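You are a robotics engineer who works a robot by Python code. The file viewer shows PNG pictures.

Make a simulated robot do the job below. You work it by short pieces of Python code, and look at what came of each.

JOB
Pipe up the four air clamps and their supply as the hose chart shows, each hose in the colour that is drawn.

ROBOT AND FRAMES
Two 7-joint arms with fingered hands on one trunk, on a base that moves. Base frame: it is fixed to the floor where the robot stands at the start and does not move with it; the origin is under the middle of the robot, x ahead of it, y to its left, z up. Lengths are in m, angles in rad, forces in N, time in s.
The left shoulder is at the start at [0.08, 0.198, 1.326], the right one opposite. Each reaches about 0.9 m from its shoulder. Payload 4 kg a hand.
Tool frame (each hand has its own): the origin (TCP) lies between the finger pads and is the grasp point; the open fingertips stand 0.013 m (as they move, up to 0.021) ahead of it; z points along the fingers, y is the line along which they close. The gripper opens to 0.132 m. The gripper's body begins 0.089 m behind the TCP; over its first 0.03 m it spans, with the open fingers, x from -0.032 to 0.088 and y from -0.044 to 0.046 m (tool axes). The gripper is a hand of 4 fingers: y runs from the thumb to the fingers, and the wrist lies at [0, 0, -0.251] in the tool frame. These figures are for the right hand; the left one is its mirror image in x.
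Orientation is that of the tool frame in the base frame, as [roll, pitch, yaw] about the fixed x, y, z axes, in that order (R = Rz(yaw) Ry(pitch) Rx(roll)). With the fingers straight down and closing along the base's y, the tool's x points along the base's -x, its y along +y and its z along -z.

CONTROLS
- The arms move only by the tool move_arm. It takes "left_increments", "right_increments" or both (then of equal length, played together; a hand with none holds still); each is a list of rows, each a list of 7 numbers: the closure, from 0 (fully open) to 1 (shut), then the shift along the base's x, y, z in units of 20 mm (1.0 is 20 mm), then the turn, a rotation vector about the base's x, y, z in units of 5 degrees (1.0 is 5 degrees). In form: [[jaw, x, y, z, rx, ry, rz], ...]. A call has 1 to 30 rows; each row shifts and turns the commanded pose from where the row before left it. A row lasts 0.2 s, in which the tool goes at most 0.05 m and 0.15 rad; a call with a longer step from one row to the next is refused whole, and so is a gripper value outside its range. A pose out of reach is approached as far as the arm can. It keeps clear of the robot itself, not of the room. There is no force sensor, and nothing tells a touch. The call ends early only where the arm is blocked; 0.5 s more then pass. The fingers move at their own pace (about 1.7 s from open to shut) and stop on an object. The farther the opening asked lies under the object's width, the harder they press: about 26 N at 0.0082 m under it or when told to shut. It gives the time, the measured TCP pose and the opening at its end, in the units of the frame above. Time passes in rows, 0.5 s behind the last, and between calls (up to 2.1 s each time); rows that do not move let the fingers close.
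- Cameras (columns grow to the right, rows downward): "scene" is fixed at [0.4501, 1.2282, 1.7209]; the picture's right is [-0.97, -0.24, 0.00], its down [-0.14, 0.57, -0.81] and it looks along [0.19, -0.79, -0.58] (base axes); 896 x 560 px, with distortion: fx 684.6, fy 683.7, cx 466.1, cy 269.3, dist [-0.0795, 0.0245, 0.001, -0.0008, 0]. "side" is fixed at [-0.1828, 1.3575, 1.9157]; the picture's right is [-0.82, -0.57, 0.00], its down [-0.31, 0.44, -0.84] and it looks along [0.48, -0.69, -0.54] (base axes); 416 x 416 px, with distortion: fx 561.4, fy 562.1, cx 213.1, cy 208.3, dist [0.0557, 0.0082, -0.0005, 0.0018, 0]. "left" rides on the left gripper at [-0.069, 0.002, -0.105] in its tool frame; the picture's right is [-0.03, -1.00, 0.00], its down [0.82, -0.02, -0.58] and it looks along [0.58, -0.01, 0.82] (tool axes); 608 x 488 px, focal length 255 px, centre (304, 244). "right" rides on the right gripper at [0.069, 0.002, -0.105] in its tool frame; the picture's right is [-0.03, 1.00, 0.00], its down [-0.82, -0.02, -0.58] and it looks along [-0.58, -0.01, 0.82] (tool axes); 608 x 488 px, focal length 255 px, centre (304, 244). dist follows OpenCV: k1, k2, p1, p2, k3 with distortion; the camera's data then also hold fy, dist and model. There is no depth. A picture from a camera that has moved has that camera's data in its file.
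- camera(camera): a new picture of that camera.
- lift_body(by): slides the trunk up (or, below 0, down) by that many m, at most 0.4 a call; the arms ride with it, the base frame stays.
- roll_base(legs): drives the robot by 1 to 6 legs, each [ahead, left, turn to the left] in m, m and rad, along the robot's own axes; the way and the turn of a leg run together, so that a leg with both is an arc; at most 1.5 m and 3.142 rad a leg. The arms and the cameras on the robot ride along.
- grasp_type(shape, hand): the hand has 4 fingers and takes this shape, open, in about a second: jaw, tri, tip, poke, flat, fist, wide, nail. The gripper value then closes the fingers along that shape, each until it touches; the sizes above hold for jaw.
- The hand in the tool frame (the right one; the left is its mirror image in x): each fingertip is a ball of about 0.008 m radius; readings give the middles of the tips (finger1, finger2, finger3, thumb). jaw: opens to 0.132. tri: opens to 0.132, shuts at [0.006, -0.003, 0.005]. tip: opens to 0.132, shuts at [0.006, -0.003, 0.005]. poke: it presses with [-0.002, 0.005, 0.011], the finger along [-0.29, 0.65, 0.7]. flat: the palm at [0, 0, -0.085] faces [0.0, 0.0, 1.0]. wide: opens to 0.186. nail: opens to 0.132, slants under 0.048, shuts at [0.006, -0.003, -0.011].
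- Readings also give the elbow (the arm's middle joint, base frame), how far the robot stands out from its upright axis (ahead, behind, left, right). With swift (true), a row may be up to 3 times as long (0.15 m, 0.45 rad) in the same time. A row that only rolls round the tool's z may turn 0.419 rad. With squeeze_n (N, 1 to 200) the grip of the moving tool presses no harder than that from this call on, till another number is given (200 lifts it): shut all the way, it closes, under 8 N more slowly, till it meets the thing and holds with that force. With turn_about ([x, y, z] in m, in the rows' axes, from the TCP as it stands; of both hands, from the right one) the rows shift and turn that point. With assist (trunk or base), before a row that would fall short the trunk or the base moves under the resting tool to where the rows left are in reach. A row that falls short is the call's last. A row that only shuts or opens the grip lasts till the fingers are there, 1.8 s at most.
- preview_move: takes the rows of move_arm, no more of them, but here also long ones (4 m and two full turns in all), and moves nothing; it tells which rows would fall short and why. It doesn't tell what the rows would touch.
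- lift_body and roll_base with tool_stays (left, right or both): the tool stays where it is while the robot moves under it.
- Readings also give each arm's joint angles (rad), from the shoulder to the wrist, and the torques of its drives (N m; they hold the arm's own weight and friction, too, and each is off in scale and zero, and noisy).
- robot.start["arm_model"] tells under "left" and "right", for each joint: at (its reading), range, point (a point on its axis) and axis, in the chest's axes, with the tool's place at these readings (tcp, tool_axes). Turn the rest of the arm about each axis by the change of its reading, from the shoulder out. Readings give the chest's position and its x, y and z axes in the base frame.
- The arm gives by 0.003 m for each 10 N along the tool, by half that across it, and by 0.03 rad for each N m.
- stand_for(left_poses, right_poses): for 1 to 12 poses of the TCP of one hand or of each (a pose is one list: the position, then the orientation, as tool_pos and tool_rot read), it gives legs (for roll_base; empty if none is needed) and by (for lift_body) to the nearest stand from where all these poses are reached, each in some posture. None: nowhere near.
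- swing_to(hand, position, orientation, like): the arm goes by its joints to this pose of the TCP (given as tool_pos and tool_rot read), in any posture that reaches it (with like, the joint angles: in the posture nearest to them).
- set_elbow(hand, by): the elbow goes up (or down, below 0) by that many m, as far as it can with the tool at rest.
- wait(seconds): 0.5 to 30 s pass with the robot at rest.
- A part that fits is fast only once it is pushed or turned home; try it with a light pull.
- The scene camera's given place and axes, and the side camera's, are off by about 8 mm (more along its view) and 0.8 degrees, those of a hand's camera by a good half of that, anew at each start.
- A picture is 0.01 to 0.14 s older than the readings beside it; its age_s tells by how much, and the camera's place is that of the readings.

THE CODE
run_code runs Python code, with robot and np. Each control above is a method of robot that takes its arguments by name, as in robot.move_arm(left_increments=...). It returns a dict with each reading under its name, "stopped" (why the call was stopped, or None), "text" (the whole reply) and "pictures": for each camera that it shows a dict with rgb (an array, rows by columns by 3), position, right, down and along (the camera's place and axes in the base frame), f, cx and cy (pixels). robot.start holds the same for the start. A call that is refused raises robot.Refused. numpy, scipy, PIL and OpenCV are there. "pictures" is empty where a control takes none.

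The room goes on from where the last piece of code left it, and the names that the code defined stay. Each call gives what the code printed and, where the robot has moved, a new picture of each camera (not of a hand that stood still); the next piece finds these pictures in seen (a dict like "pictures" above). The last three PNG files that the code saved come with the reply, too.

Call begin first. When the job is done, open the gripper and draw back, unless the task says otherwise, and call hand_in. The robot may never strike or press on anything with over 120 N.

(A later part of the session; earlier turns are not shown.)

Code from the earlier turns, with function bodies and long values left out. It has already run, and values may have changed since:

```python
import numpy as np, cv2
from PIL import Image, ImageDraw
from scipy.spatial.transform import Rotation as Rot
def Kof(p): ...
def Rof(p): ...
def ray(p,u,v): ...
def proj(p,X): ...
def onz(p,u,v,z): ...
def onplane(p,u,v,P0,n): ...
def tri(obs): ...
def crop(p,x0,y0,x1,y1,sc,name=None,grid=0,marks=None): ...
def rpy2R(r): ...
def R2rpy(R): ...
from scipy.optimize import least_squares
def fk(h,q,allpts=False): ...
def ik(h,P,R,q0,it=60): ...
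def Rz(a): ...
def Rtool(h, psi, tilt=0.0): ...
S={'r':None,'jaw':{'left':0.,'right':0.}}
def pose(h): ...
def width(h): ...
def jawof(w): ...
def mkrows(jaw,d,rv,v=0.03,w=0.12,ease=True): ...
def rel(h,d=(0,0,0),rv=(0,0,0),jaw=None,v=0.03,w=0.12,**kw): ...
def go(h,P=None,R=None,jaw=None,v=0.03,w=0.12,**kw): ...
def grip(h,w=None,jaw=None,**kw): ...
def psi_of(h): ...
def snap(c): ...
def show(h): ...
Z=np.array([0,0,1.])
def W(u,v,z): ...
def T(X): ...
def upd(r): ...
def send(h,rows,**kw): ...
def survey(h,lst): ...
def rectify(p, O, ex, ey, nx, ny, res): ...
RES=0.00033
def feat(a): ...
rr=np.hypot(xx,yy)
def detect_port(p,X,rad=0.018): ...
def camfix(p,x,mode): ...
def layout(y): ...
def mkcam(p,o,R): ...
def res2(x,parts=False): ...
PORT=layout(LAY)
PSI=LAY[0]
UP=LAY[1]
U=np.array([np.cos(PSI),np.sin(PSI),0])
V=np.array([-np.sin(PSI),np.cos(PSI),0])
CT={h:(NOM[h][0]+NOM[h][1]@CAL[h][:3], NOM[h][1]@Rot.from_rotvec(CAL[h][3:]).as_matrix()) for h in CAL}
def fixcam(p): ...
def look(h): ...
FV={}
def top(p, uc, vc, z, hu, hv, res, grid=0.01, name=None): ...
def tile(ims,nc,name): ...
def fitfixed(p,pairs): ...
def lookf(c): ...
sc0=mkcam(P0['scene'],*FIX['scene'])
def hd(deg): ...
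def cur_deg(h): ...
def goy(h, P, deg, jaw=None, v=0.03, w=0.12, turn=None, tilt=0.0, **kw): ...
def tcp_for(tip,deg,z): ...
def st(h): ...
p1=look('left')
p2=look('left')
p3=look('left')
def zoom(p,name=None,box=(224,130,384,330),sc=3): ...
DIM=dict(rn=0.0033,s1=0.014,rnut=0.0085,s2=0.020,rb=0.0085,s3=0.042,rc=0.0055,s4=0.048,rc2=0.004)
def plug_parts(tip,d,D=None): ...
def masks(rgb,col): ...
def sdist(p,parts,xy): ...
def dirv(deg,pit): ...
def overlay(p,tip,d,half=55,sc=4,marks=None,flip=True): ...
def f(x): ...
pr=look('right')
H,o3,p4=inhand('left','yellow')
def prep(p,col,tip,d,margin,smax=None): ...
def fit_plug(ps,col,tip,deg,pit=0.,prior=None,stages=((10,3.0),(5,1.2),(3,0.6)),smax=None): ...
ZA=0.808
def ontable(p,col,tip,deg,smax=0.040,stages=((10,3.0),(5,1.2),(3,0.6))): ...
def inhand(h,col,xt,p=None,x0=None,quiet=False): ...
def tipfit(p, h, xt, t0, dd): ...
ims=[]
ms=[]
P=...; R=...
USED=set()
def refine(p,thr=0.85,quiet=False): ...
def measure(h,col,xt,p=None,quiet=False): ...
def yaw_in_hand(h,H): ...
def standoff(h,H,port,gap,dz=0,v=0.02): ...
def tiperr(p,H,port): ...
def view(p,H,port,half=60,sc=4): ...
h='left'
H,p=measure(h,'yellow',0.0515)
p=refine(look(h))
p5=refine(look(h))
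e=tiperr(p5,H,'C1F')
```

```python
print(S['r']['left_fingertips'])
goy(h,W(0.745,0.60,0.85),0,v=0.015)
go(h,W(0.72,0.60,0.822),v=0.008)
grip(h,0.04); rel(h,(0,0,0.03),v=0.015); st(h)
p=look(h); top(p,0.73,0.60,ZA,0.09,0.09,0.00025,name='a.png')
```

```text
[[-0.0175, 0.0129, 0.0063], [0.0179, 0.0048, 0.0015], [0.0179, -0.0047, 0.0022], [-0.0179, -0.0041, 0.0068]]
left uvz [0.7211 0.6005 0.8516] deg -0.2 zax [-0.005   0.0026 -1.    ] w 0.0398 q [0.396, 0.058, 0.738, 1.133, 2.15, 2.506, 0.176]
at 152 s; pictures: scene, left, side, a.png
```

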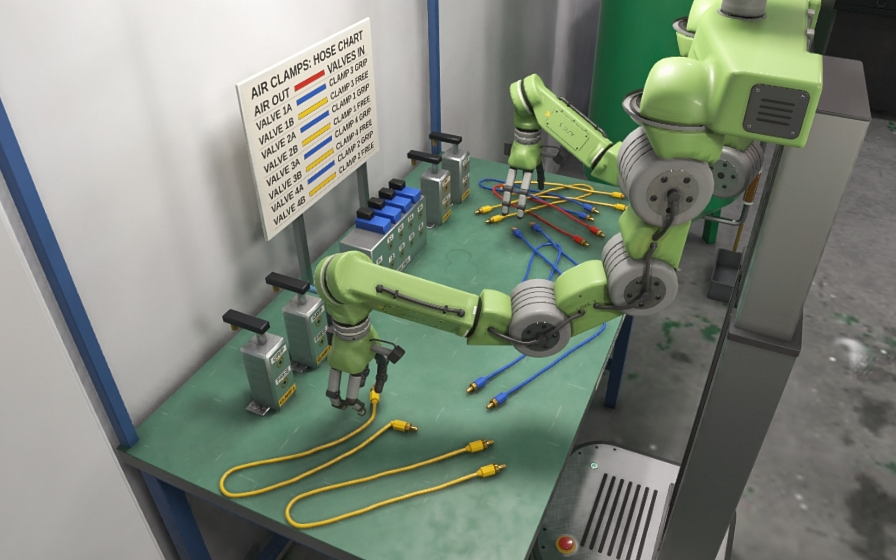

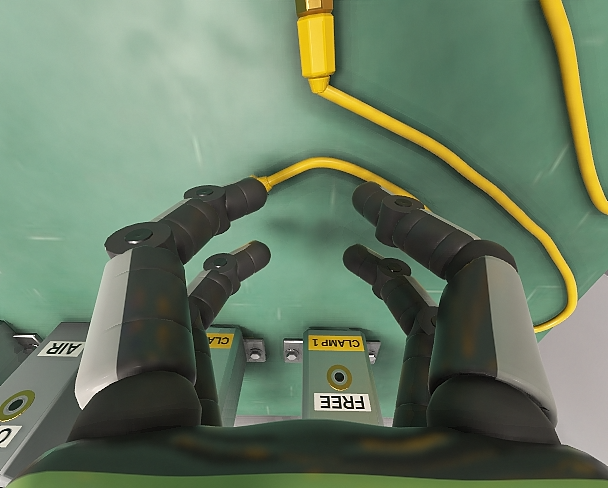

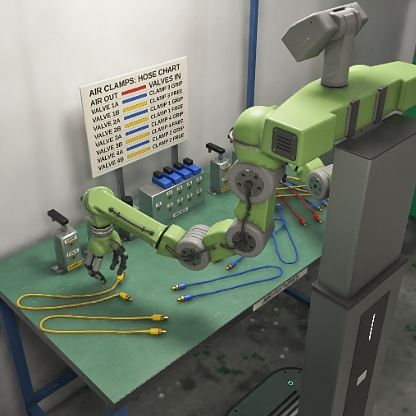

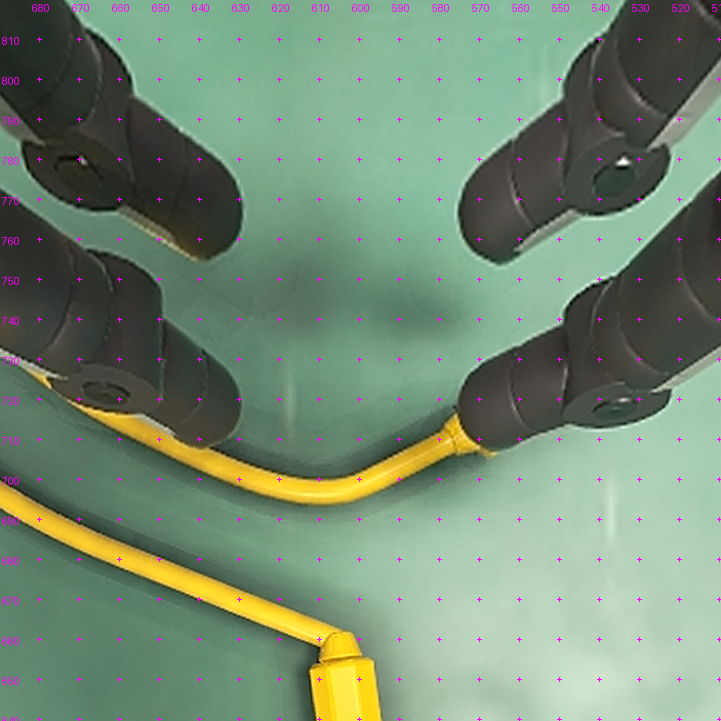

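```python
def hover(h,col,tip,deg,z=0.85,w=0.04,fit=True,**kw):
    goy(h,tcp_for(tip,deg,z),deg,jaw=jawof(w),**kw)
    p=look(h)
    if not fit: return p
    t,dg,e=ontable(p,col,tip,deg,stages=((16,5.0),(10,3.0),(5,1.2),(3,0.6)))
    print('plug',T(t),'deg %.1f e %.2f'%(dg,e))
    return T(t)[:2],dg,overlay(p,t,hd(dg))
tip,deg,o=hover(h,'yellow',(0.735,0.532),-62)
tip,deg,o2=hover(h,'yellow',tip,deg,z=0.83)
for z in (0.816,0.814,0.812,0.810):
    go(h,tcp_for(tip,deg,z),v=0.008); print(z,T(pose(h)[0]),np.array(S['r']['left_fingertips'])[:,1:].ravel(),S['r']['left_joint torques'])
p=look(h)
tile([o,o2,zoom(p)],3,'a.png')
```

```text
plug [0.7347 0.534  0.808 ] deg -61.8 e 0.13
plug [0.7354 0.5341 0.808 ] deg -61.6 e 0.13
0.816 [0.7105 0.5804 0.8156] [ 0.0282  0.0049  0.0277  0.0061 -0.0282  0.0053 -0.0278  0.0044] [-0.4, 11.45, 16.59, 6.11, 0.0, -0.07, 0.18]
0.814 [0.7115 0.5796 0.8152] [ 0.0282  0.0049  0.0277  0.0061 -0.0282  0.0053 -0.0278  0.0044] [-0.54, 12.05, 16.2, 5.65, -0.02, 0.05, 0.14]
0.812 [0.7109 0.5791 0.8147] [ 0.0282  0.0049  0.0274  0.0043 -0.0282  0.0053 -0.0278  0.0044] [-0.18, 10.07, 13.47, 4.24, -0.28, -0.23, 0.14]
0.81 [0.7114 0.5788 0.8129] [ 0.0282  0.0049  0.0274  0.0043 -0.0282  0.0053 -0.0278  0.0044] [-0.85, 6.85, 9.09, 2.3, -0.03, -0.56, 0.16]
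at 158 s; pictures: scene, left, side, a.png
```

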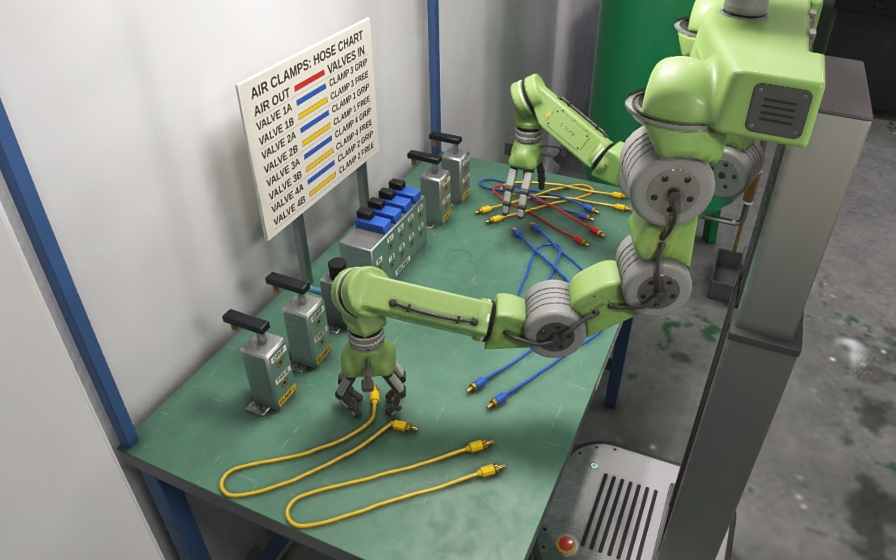

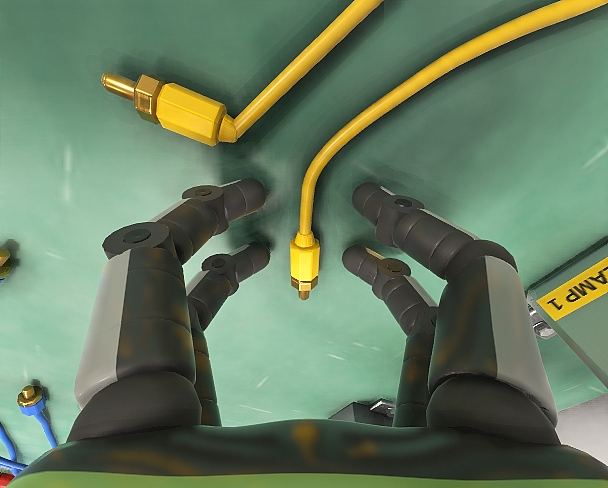

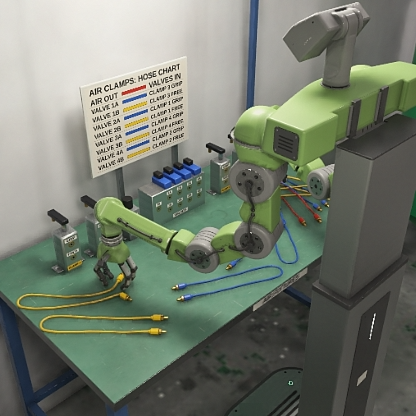

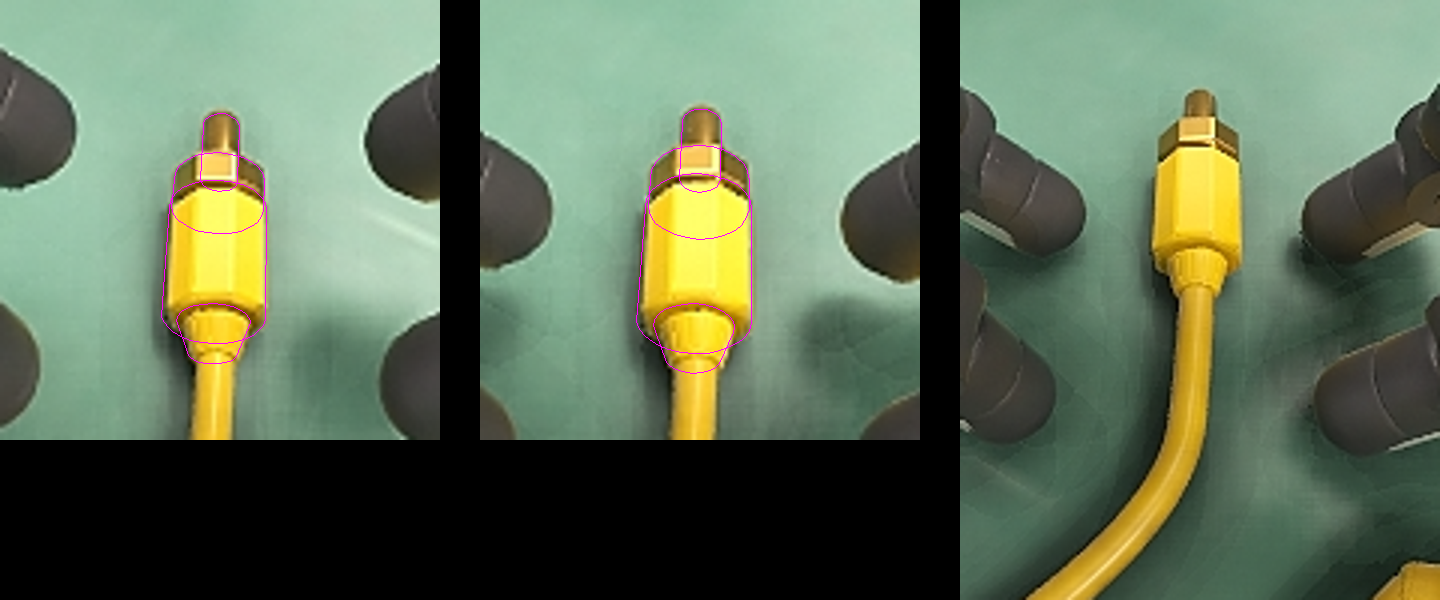

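```python
def tq(h): return np.array(S['r'][h+'_joint torques'])
def force(h,tq0,tq1=None):
    # force of the tool on the world (table axes), from the change of torques
    q=S['r'][h+'_joint angles']; p,r,pts,axs=fk(h,q,True)
    Rc=np.array(S['r']['chest axes']).T
    J=np.cross(axs,p-pts)@Rc.T; dt=(tq(h) if tq1 is None else tq1)-tq0
    wt=1/np.array([0.3,0.35,0.35,0.2,0.1,0.1,0.1])
    return T(np.linalg.lstsq(J*wt[:,None],dt*wt,rcond=None)[0])
print(force(h,np.array([-0.4,11.6,16.4,5.9,0,0,0.16])))
rel(h,(0,0,0.04),v=0.015)
upd(robot.grasp_type(shape='nail',hand=h)); grip(h,0.028); print(S['r']['left_fingertips'])
go(h,tcp_for(tip,deg,0.812),v=0.015); t0=tq(h)
for z in (0.806,0.803,0.801,0.799,0.797):
    go(h,tcp_for(tip,deg,z),v=0.008); F=force(h,t0); print(z,T(pose(h)[0]),F)
    if F[2]<-3: break
pa=look(h)
grip(h,jaw=1.0,squeeze_n=5); print(S['r']['left_fingertips'],force(h,t0)); pb=look(h)
rel(h,(0,0,0.03),v=0.008); print(S['r']['left_fingertips']); pc=look(h)
tile([zoom(pa),zoom(pb),zoom(pc)],3,'a.png')
```

```text
[  4.17     1.339  -16.3869]
[[-0.0174, 0.0217, -0.0111], [0.0172, 0.0223, -0.0111], [0.0178, -0.0214, -0.0108], [-0.0173, -0.0217, -0.0097]]
0.806 [0.7097 0.5799 0.8059] [ 1.1656  0.171  -0.7185]
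0.803 [0.7108 0.581  0.804 ] [ 1.4118  0.1754 -0.8586]
0.801 [0.7099 0.5779 0.8011] [ 1.0631  0.0758 -0.5628]
0.799 [0.7107 0.5811 0.7968] [0.3849 0.1953 0.0905]
0.797 [0.7108 0.5805 0.7987] [-0.204  -0.2219  0.5929]
[[-0.0183, 0.0072, -0.0097], [0.0173, 0.0152, -0.0112], [0.0185, -0.014, -0.0105], [-0.0183, -0.0094, -0.0099]] [ 1.9829  0.3832 -1.698 ]
[[-0.0183, 0.0072, -0.0097], [0.0181, 0.0139, -0.0113], [0.0185, -0.014, -0.0105], [-0.0183, -0.0094, -0.0099]]
at 169 s; pictures: scene, left, side, a.png
```

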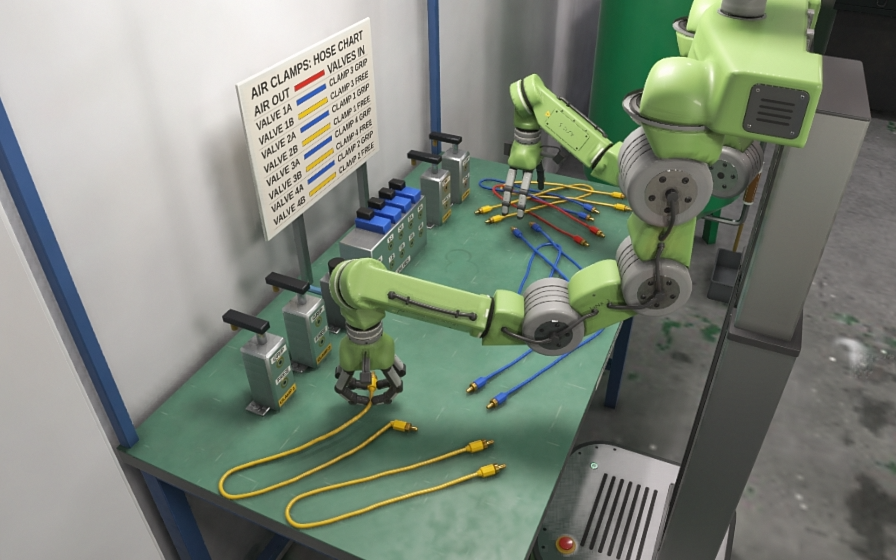

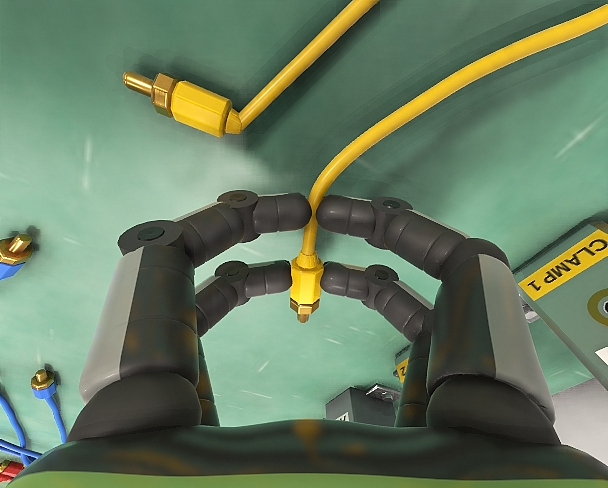

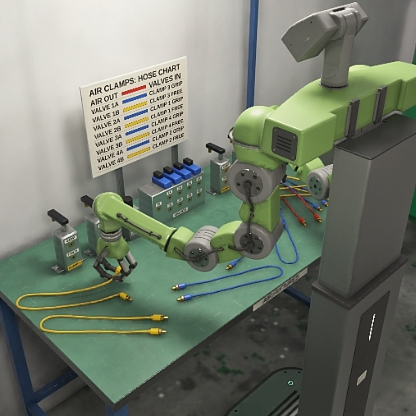

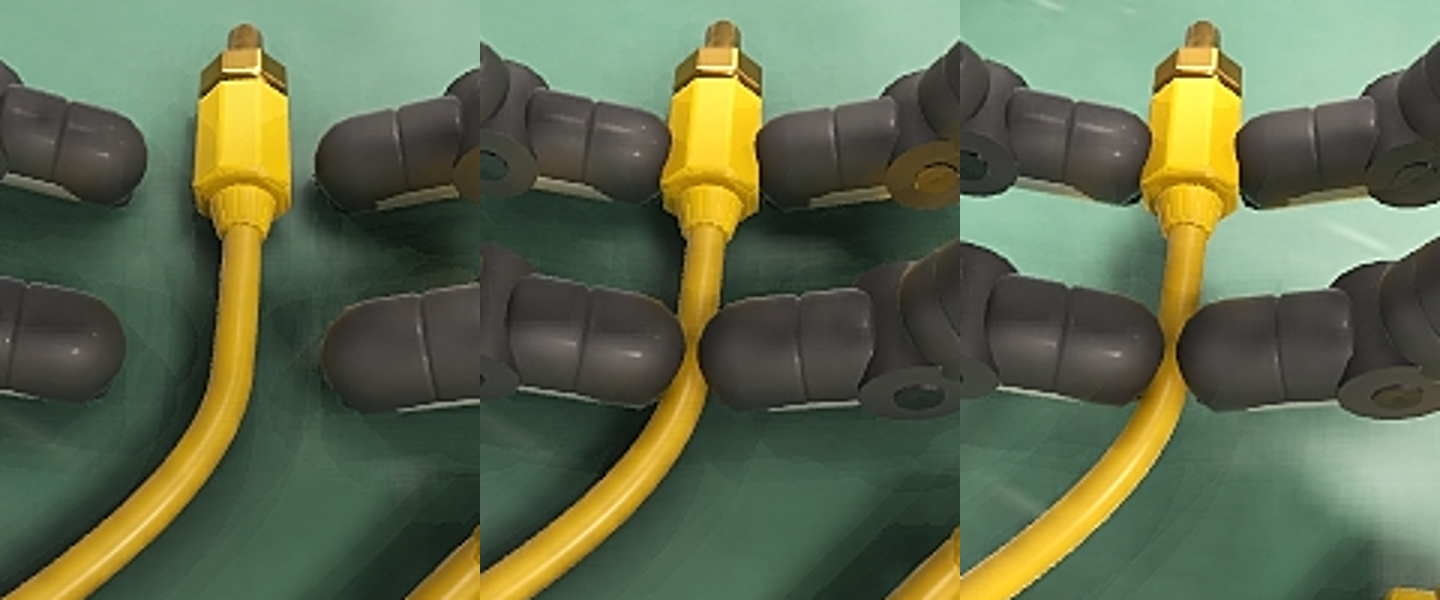

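```python
lib5=r'''
C={h:list(pose(h)) for h in ('left','right')}
def resync(h): C[h]=list(pose(h))
def fuse(h,P,R,g):
    C[h][0]=C[h][0]+g*(P-C[h][0]); C[h][1]=Rot.from_rotvec(g*Rot.from_matrix(R@C[h][1].T).as_rotvec()).as_matrix()@C[h][1]
def rel(h,d=(0,0,0),rv=(0,0,0),jaw=None,v=0.03,w=0.12,g=0.25,**kw):
    if jaw is None: jaw=S['jaw'][h]
    r=send(h,mkrows(jaw,d,rv,v,w),**kw)
    C[h][0]=C[h][0]+np.array(d); C[h][1]=Rot.from_rotvec(np.array(rv,float)).as_matrix()@C[h][1]
    P,R=pose(h)
    if S['short']: resync(h)
    elif g>0:
        if np.linalg.norm(P-C[h][0])>0.004: print('(pose off by',(T(P-C[h][0])*1000).round(1),'mm)'); g=1.
        elif np.linalg.norm(d)>0.05: g=0.5
        fuse(h,P,R,g)
    return r
def go(h,P=None,R=None,jaw=None,v=0.03,w=0.12,**kw):
    p,r=C[h]
    d=np.zeros(3) if P is None else np.array(P,float)-p
    rv=np.zeros(3) if R is None else Rot.from_matrix(R@r.T).as_rotvec()
    return rel(h,d,rv,jaw,v,w,**kw)
def goy(h,P,deg,jaw=None,v=0.03,w=0.12,turn=None,tilt=0.,**kw):
    p,R=C[h]; P=p.copy() if P is None else np.array(P)
    da=(deg-cur_deg(h)+180)%360-180
    q7=S['r'][h+'_joint angles'][6]; sg=1 if h=='left' else -1
    if turn is not None: da=da+360*turn
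    elif abs(q7+sg*np.radians(da))>2.95 and abs(q7+sg*np.radians(da-360*np.sign(da)))<2.95: da-=360*np.sign(da)
    Rt=Rtool(h,PSI+np.radians(deg),np.radians(tilt))
    if abs(da)<150: return go(h,P,Rt,jaw,v,w,**kw)
    rel(h,P-p,(0,0,np.radians(da)),jaw,v,w,**kw)
    if not S['short']: go(h,P,Rt,jaw,v,w,**kw)
'''
open('lib5.py','w').write(lib5); exec(lib5)
go(h,tcp_for(tip,deg,0.800),v=0.008); grip(h,0.028)
tip,deg,o=hover(h,'yellow',tip,deg,z=0.81,w=0.028)
go(h,tcp_for(tip,deg,0.802),Rtool(h,PSI+np.radians(deg)),v=0.008); t0=tq(h)
for i in range(8):
    rel(h,(0,0,-0.001),g=0); F=force(h,t0); print(C[h][0][2].round(4),T(pose(h)[0]),F)
    if F[2]<-3.5: break
pa=look(h)
grip(h,jaw=1.0,squeeze_n=5); print(S['r']['left_fingertips'],force(h,t0)); pb=look(h)
rel(h,(0,0,0.03),v=0.008); print(S['r']['left_fingertips']); pc=look(h)
grip(h,jaw=1.0,squeeze_n=15); upd(robot.wait(seconds=1)); print(S['r']['left_fingertips']); pd=look(h)
def zoom(p,box=(244,180,364,350),sc=3.5): return crop(p,*box,sc).rotate(180)
tile([zoom(pa),zoom(pb),zoom(pc),zoom(pd)],4,'a.png')
```

```text
plug [0.7332 0.5336 0.808 ] deg -65.3 e 0.14
0.8012 [0.7114 0.5797 0.8011] [0.0043 0.1128 0.6373]
0.8002 [0.7136 0.5789 0.7994] [0.8493 0.1503 0.1723]
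0.7992 [0.7114 0.5803 0.7988] [-0.7227  0.2109  1.3293]
0.7982 [0.7102 0.5796 0.7975] [0.0749 0.0703 0.503 ]
0.7972 [0.7118 0.5808 0.7977] [-1.0315 -0.1371  0.8057]
0.7962 [0.7117 0.5807 0.7975] [ 1.2744 -0.1442 -3.3883]
0.7952 [0.7119 0.5806 0.7974] [ 3.2658  0.1102 -6.9039]
[[-0.0183, 0.0117, -0.0108], [0.018, 0.0149, -0.0106], [0.0185, -0.0141, -0.011], [-0.0179, -0.0145, -0.0107]] [-0.5711  1.6444 -4.9924]
[[-0.0175, 0.0081, -0.0091], [0.0182, 0.014, -0.0109], [0.0185, -0.0141, -0.011], [-0.0178, -0.0089, -0.0093]]
[[-0.0173, 0.0073, -0.0115], [0.0179, 0.0136, -0.0114], [0.0178, -0.013, -0.0125], [-0.018, -0.01, -0.0108]]
at 181 s; pictures: scene, left, side, a.png
```

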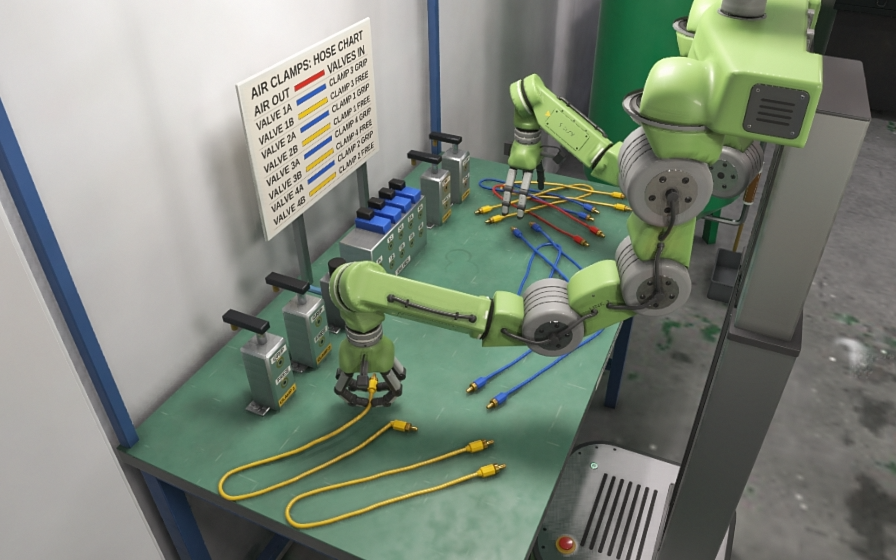

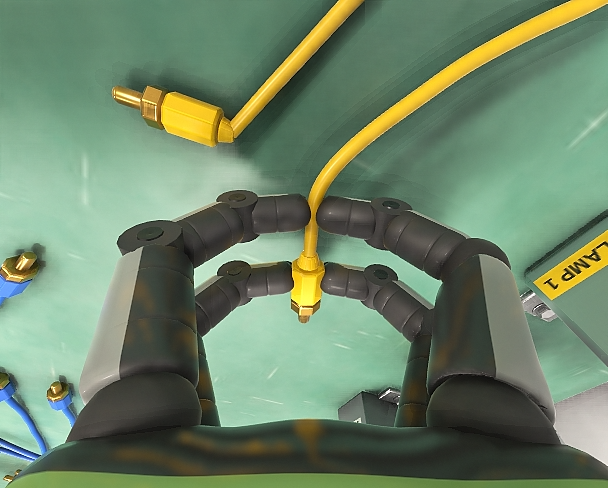

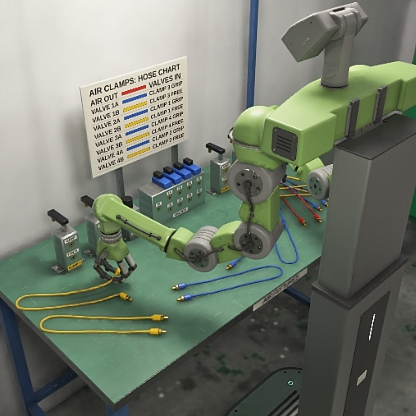

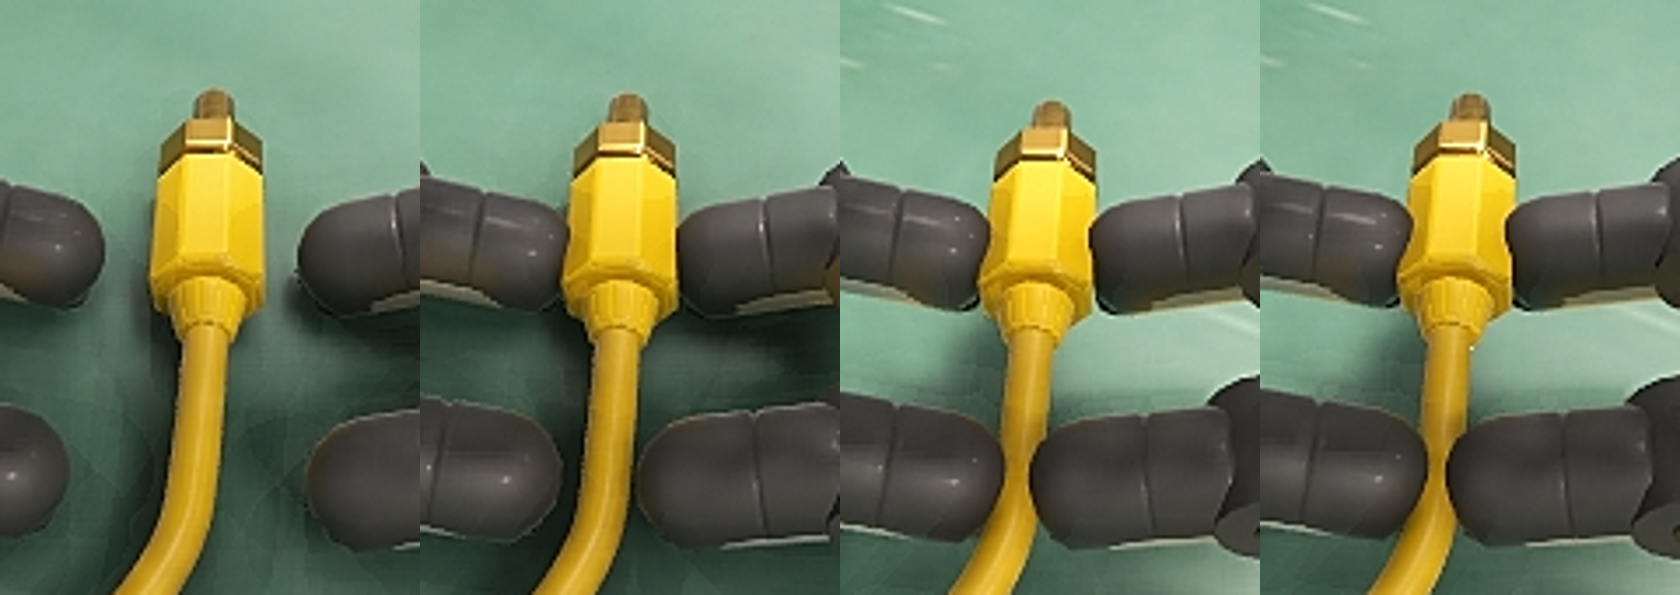

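```python
def sidev(p,v,u0,u1,z0,z1,res,grid=0.01):
    nx=int((u1-u0)/res); ny=int((z1-z0)/res)
    im=Image.fromarray(rectify(p,W(u0,v,z1),U,-Z,nx,ny,res)); d=ImageDraw.Draw(im)
    for u in np.arange(np.ceil(u0/grid),u1/grid)*grid:
        X=(u-u0)/res; d.text((X-8,2),'%.0f'%(u*1000),fill=(255,0,255))
        for z in np.arange(np.ceil(z0/grid),z1/grid)*grid:
            Y=(z1-z)/res; d.line([(X-2,Y),(X+2,Y)],fill=(255,0,255)); d.line([(X,Y-2),(X,Y+2)],fill=(255,0,255))
    for z in np.arange(np.ceil(z0/grid),z1/grid)*grid: d.text((2,(z1-z)/res-5),'%.0f'%(z*1000),fill=(255,0,255))
    return im
print(T(p4['tool'][0]))
tile([sidev(pr,0.48,0.66,0.82,0.85,1.08,0.00033),sidev(pr,0.505,0.82,0.98,0.80,1.03,0.00033),sidev(sc0,0.641,0.82,0.98,0.80,1.03,0.00033),sidev(sc0,0.248,0.82,0.98,0.80,1.03,0.00033)],4,'a.png')
```

```text
[0.7285 0.5009 0.8725]
at 181 s; pictures: a.png
```

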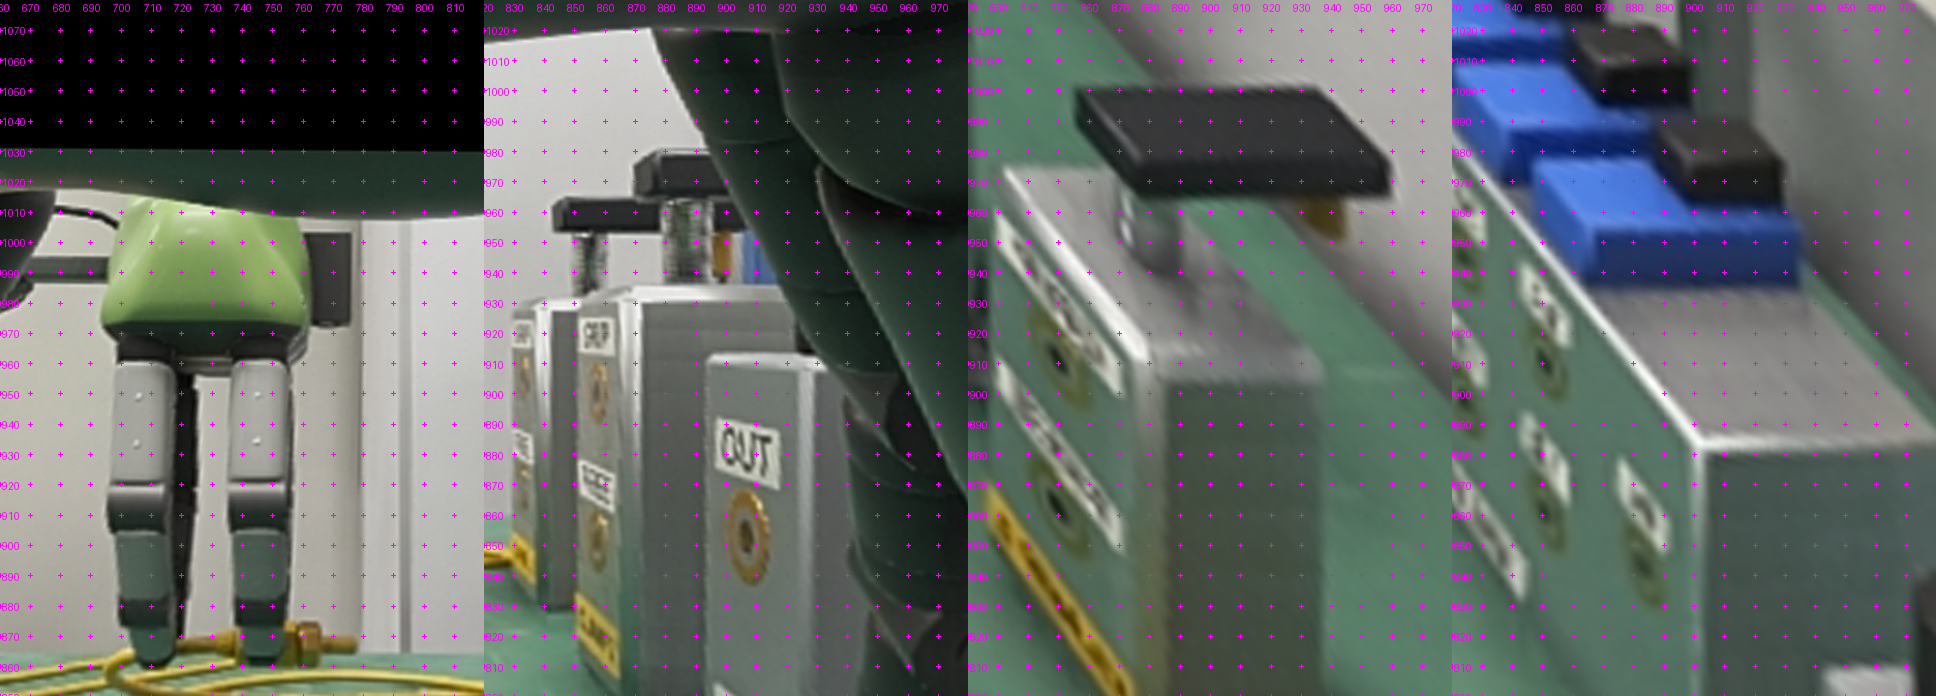

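```python
GZ=-0.0108
def inhand(h,col,xt,p=None,x0=None,quiet=False):
    p=p or look(h); P,R=p['tool']; sg=1 if h=='left' else -1
    if x0 is None: x0=(np.array([sg*xt,0,GZ]),np.array([sg,0,0.]))
    tip=P+R@x0[0]; dT=T(R@x0[1])
    def prior(tip,d):
        t=R.T@(tip-P); dd=R.T@d; g=t-dd*((t[0]-sg*0.018)/dd[0])
        return [(g[2]-GZ)/0.0001,(t[0]*sg-xt)/0.0001]
    tip,deg,pit,e=fit_plug([p],col,tip,np.degrees(np.arctan2(dT[1],dT[0])),np.degrees(np.arcsin(dT[2])),prior=prior,smax=0.042,stages=((6,1.5),(3,0.6)))
    d=dirv(deg,pit); t=R.T@(tip-P); dd=R.T@d
    return (t,dd),e,p
def measure(h,col,xt,p=None,quiet=False):
    H,e0,p=inhand(h,col,xt,p=p,quiet=True)
    t,e=tipfit(p,h,xt,H[0],H[1]*[1,1,0]/np.linalg.norm(H[1][:2]))
    sg=1 if h=='left' else -1
    g=np.array([sg*0.018,H[0][1]-H[1][1]/H[1][0]*(H[0][0]-sg*0.018),GZ]); d=t-g; d/=np.linalg.norm(d)
    S['fitok']=(e<0.2 and e0<0.33 and abs(t[2]-GZ)<0.006 and abs(t[1])<0.007)
    if not quiet or not S['fitok']: print('tip(tool)',(t*1000).round(1),'yaw %.1f pit %.1f e %.2f %.2f'%(np.degrees(np.arctan2(-sg*d[1],sg*d[0])),-np.degrees(np.arcsin(d[2])),e0,e),'' if S['fitok'] else 'BAD FIT')
    return (t,d),p
def xt_from(p,h):
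    # tip reach from a picture taken with the nails standing on the table
    xs=[0.049,0.054]; zs=[tipfit(p,h,x,np.array([0,0,GZ+(x-0.0515)*0.8]),np.array([1. if h=='left' else -1.,0,0]))[0][2] for x in xs]
    return float(np.interp(GZ,zs,xs)), zs
print(xt_from(pa,h),xt_from(pb,h))
XT=xt_from(pb,h)[0]
ims=[]
for q in (pb,pc,pd):
    H,q=measure(h,'yellow',XT,p=q); ims.append(view(q,H,'C1F',45))
goy(h,W(UP-0.125,0.625,0.85),0,v=0.015,w=0.1)
H,p=measure(h,'yellow',XT); ims.append(view(p,H,'C1F',45)); print(S['r']['left_fingertips'])
tile(ims,4,'a.png')
```

```text
(0.053242775916573365, [np.float64(-0.01392609513902293), np.float64(-0.010242074110700878)]) (0.05214915007419344, [np.float64(-0.013117508207091741), np.float64(-0.009437930936254148)])
tip(tool) [ 52.1  -0.7 -10.8] yaw -0.2 pit 0.0 e 0.15 0.10 
tip(tool) [52.1  0.1 -9.3] yaw -2.1 pit -2.5 e 0.18 0.09 
tip(tool) [ 52.1  -0.3 -10.8] yaw -1.8 pit 0.0 e 0.14 0.09 
tip(tool) [ 52.1  -0.4 -10.5] yaw -1.3 pit -0.6 e 0.16 0.13 
[[-0.0173, 0.0073, -0.0115], [0.0179, 0.0136, -0.0114], [0.0178, -0.013, -0.0125], [-0.018, -0.01, -0.0108]]
at 184 s; pictures: scene, left, side, a.png
```

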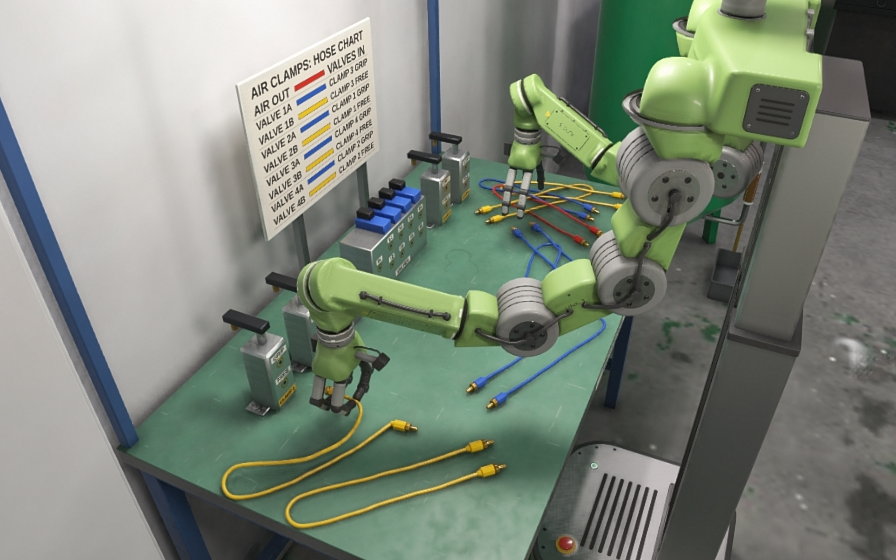

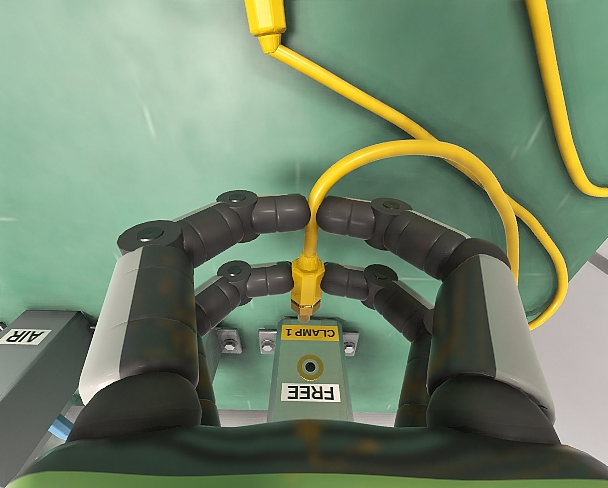

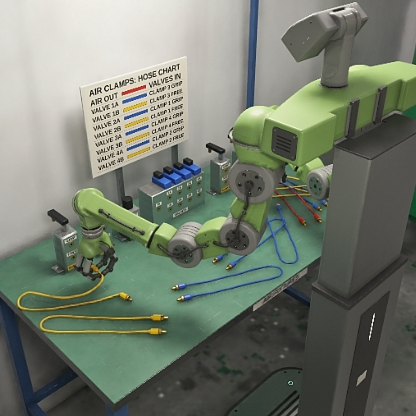

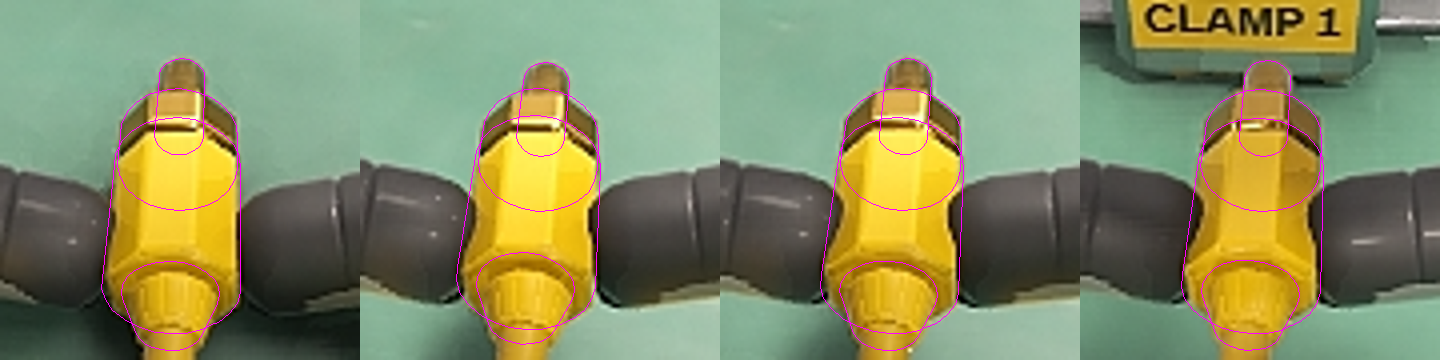

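```python
def align(h,H,port,gap=0.022,n=2):
    standoff(h,H,port,gap,v=0.012)
    for i in range(n):
        p=refine(look(h)); fuse(h,*p['tool'],0.7)
        e=tiperr(p,H,port); print('err mm',(e*1000).round(1))
        if i==n-1 and max(abs(e[1:]))<0.0004: break
        rel(h,W(0,-e[1],-e[2]),g=0)
    return p
p=align(h,H,'C1F')
o1=view(p,H,'C1F')
e=T(C[h][0]+C[h][1]@H[0]-PORT['C1F']); print(e)
rel(h,U*(-0.003-e[0]),v=0.008,g=0); t0=tq(h); st(h)
p=look(h); print(tiperr(p,H,'C1F'))
tile([o1,view(p,H,'C1F')],2,'a.png')
```

```text
no ports seen
err mm [-22.1  -1.1  -0.6]
no ports seen
err mm [-21.8  -1.1  -0.2]
[-0.0219  0.0004  0.0001]
left uvz [0.8045 0.6309 0.8408] deg 1.0 zax [ 0.     -0.0016 -1.    ] w 0.0063 q [0.389, 0.504, 0.401, 0.867, 2.358, 2.215, 0.41]
[-0.003   0.0008  0.0012]
at 189 s; pictures: scene, left, side, a.png
```

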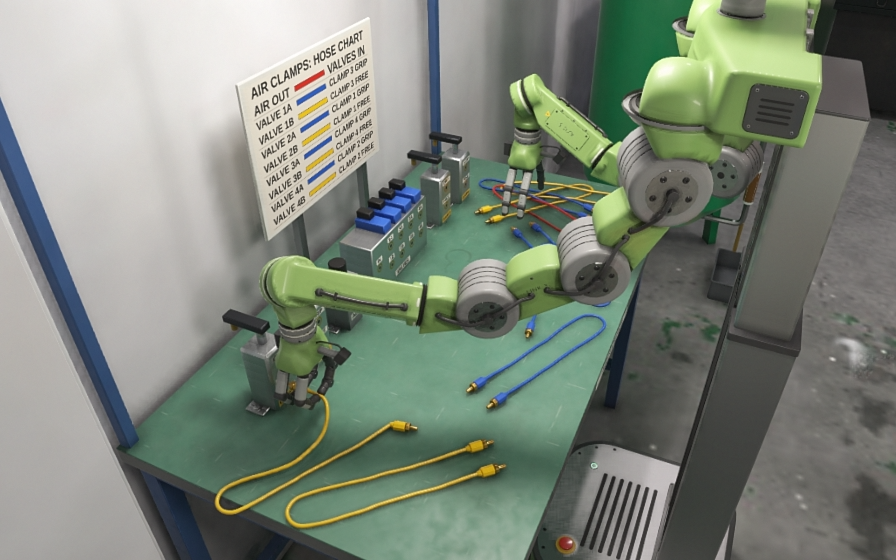

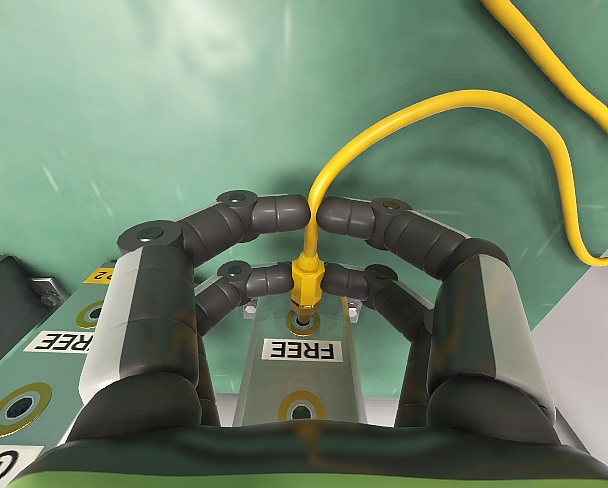

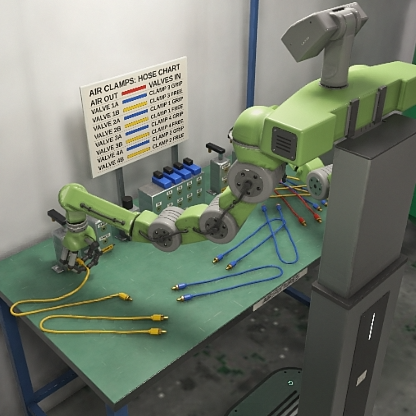

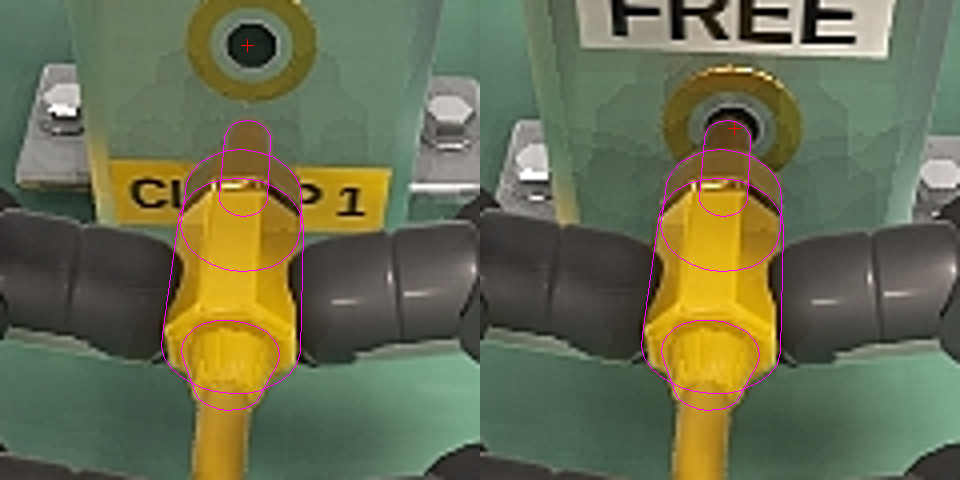

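```python
fts=[feat(rectify(FV[i],PORT[k]+V*39*RES+Z*39*RES,-V,-Z,79,79,RES)) for i,k in ((7,'2B'),(8,'3B'),(17,'OUT'),(20,'1B'),(25,'C1F'),(24,'C1F'))]
ft=np.mean(fts,0); prof=np.array([ft[(rr>=r-.7)&(rr<r+.7)].mean(0) for r in range(40)]); print(prof[::2].T.round())
TM=np.dstack([np.interp(rr,np.arange(40),prof[:,c]) for c in range(2)]).astype('f')
print(detect_port(p,PORT['C1F'],0.006),detect_port(p,PORT['C1G'],0.006),proj(p,PORT['C1F']))
rel(h,W(0,-0.0006,-0.0003),g=0); t0=tq(h); ims=[]
for i in range(7):
    rel(h,U*0.003,g=0); F=force(h,t0); p=look(h)
    print(i,'cmd',(T(C[h][0]+C[h][1]@H[0]-PORT['C1F'])*1000).round(1),'meas',(tiperr(p,H,'C1F')*1000).round(1),'F',F.round(1)); ims.append(view(p,H,'C1F',45))
    if F[0]>12: break
tile(ims,4,'a.png')
```

```text
[[ 27.  28.  28.  26.  18.  25.  90. 125. 108. 106.  88.  70.  70.  71.  68.  76.  98. 107. 103. 104.]
 [  5.   5.   5.   5.   5.   5.   7.   9.  13.  21.  34.  47.  55.  57.  53.  43.  31.  19.  12.  10.]]
(array([302.4354, 320.3999]), np.float32(0.54656106)) (array([301.0048, 414.4057]), np.float32(0.4804403)) [301.7915 320.2729]
0 cmd [ 0.  -0.2 -0.2] meas [-0.2 -0.4 -0.1] F [-0.  -0.2  0.2]
1 cmd [ 3.  -0.2 -0.2] meas [2.6 0.4 0.8] F [ 3.1 -0.2 -0.7]
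2 cmd [ 6.  -0.2 -0.2] meas [4.8 1.  0.4] F [ 7.5 -0.7 -1.4]
3 cmd [ 9.  -0.2 -0.2] meas [ 7.9  0.6 -0.7] F [ 7.4 -0.7 -0.2]
4 cmd [12.  -0.2 -0.2] meas [ 8.   0.6 -0.3] F [13.2 -0.3 -1.7]
at 191 s; pictures: scene, left, side, a.png
```

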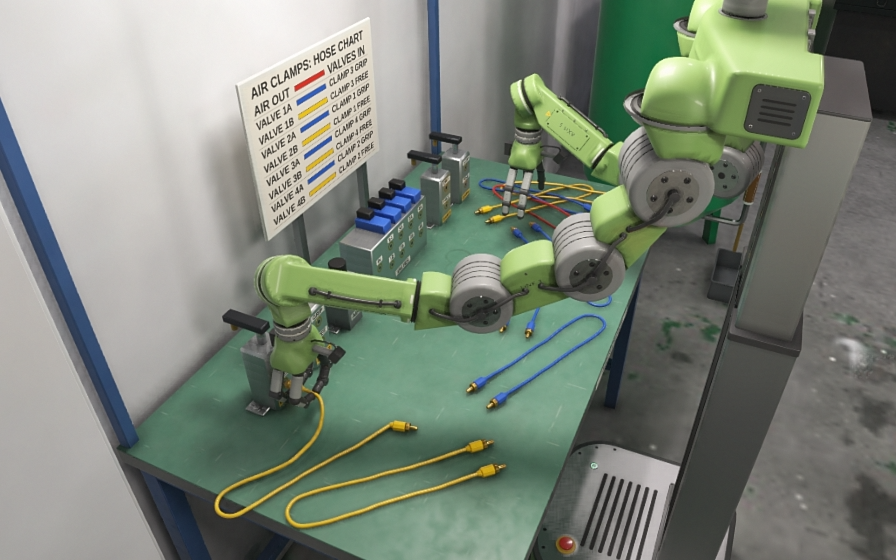

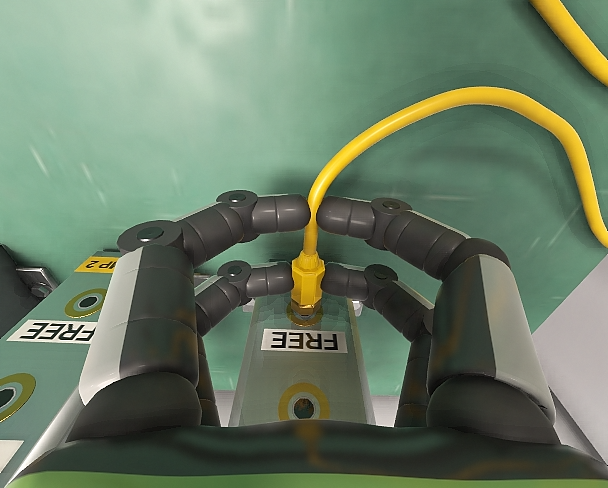

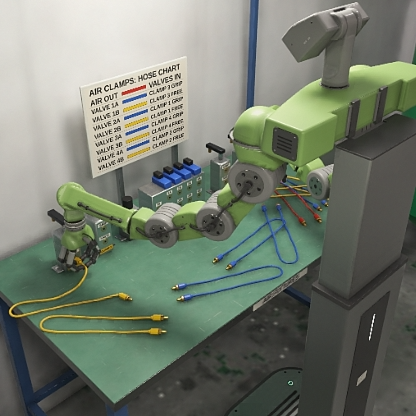

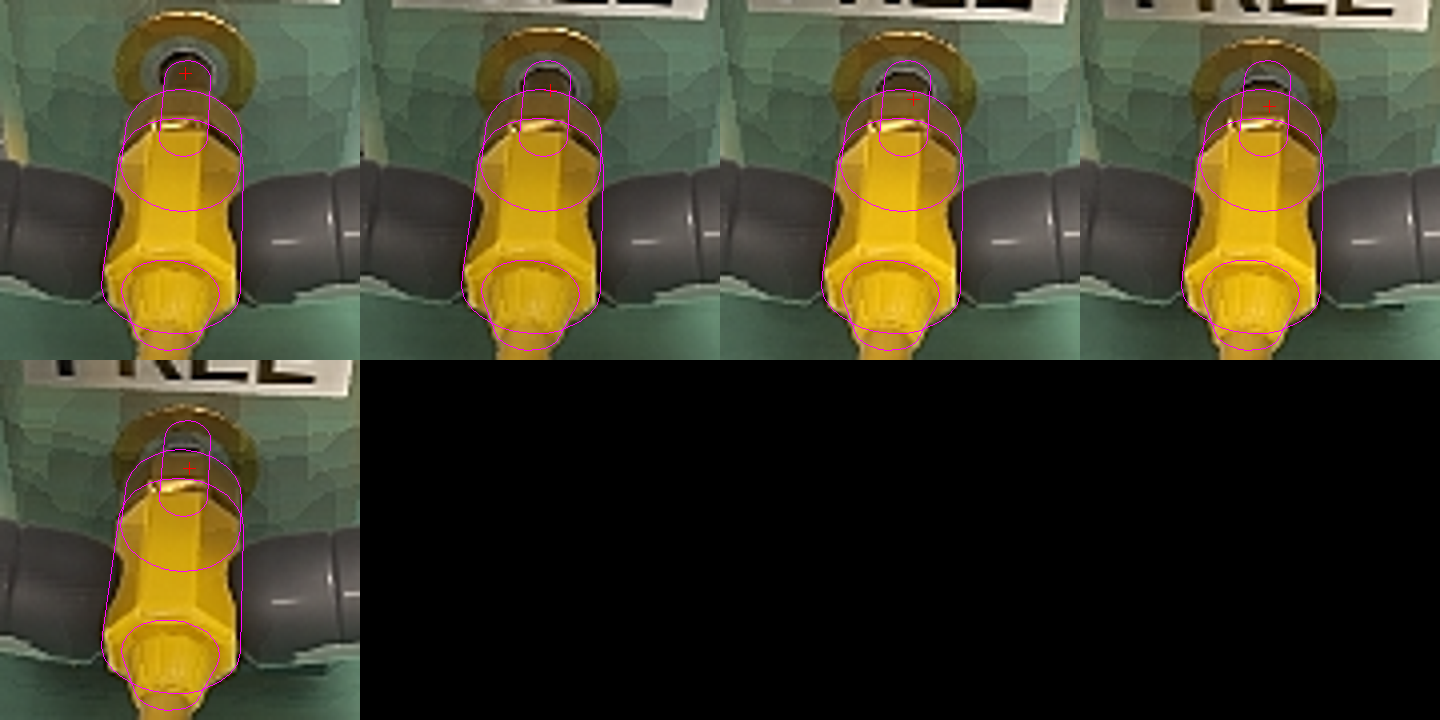

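```python
grip(h,jaw=1.0,squeeze_n=22); ims=[]
for i in range(6):
    rel(h,U*0.002,g=0); F=force(h,t0); p=look(h)
    print(i,'cmd',(T(C[h][0]+C[h][1]@H[0]-PORT['C1F'])*1000).round(1),'meas',(tiperr(p,H,'C1F')*1000).round(1),'F',F.round(1)); ims.append(view(p,H,'C1F',45))
    if F[0]>24: break
tile(ims,4,'a.png')
```

```text
0 cmd [14.  -0.2 -0.2] meas [ 9.7  0.7 -0.9] F [18.2  0.  -2.5]
1 cmd [16.  -0.2 -0.2] meas [13.1  0.2 -1. ] F [13.3 -0.7  0.1]
2 cmd [18.  -0.2 -0.2] meas [14.3  0.3 -1.1] F [18.4 -1.7 -2.2]
3 cmd [20.  -0.2 -0.2] meas [14.5  0.5 -1.2] F [21.6 -1.3 -3.5]
4 cmd [22.  -0.2 -0.2] meas [14.8  0.5 -1.2] F [27.1 -2.2 -3.4]
at 194 s; pictures: scene, left, side, a.png
```

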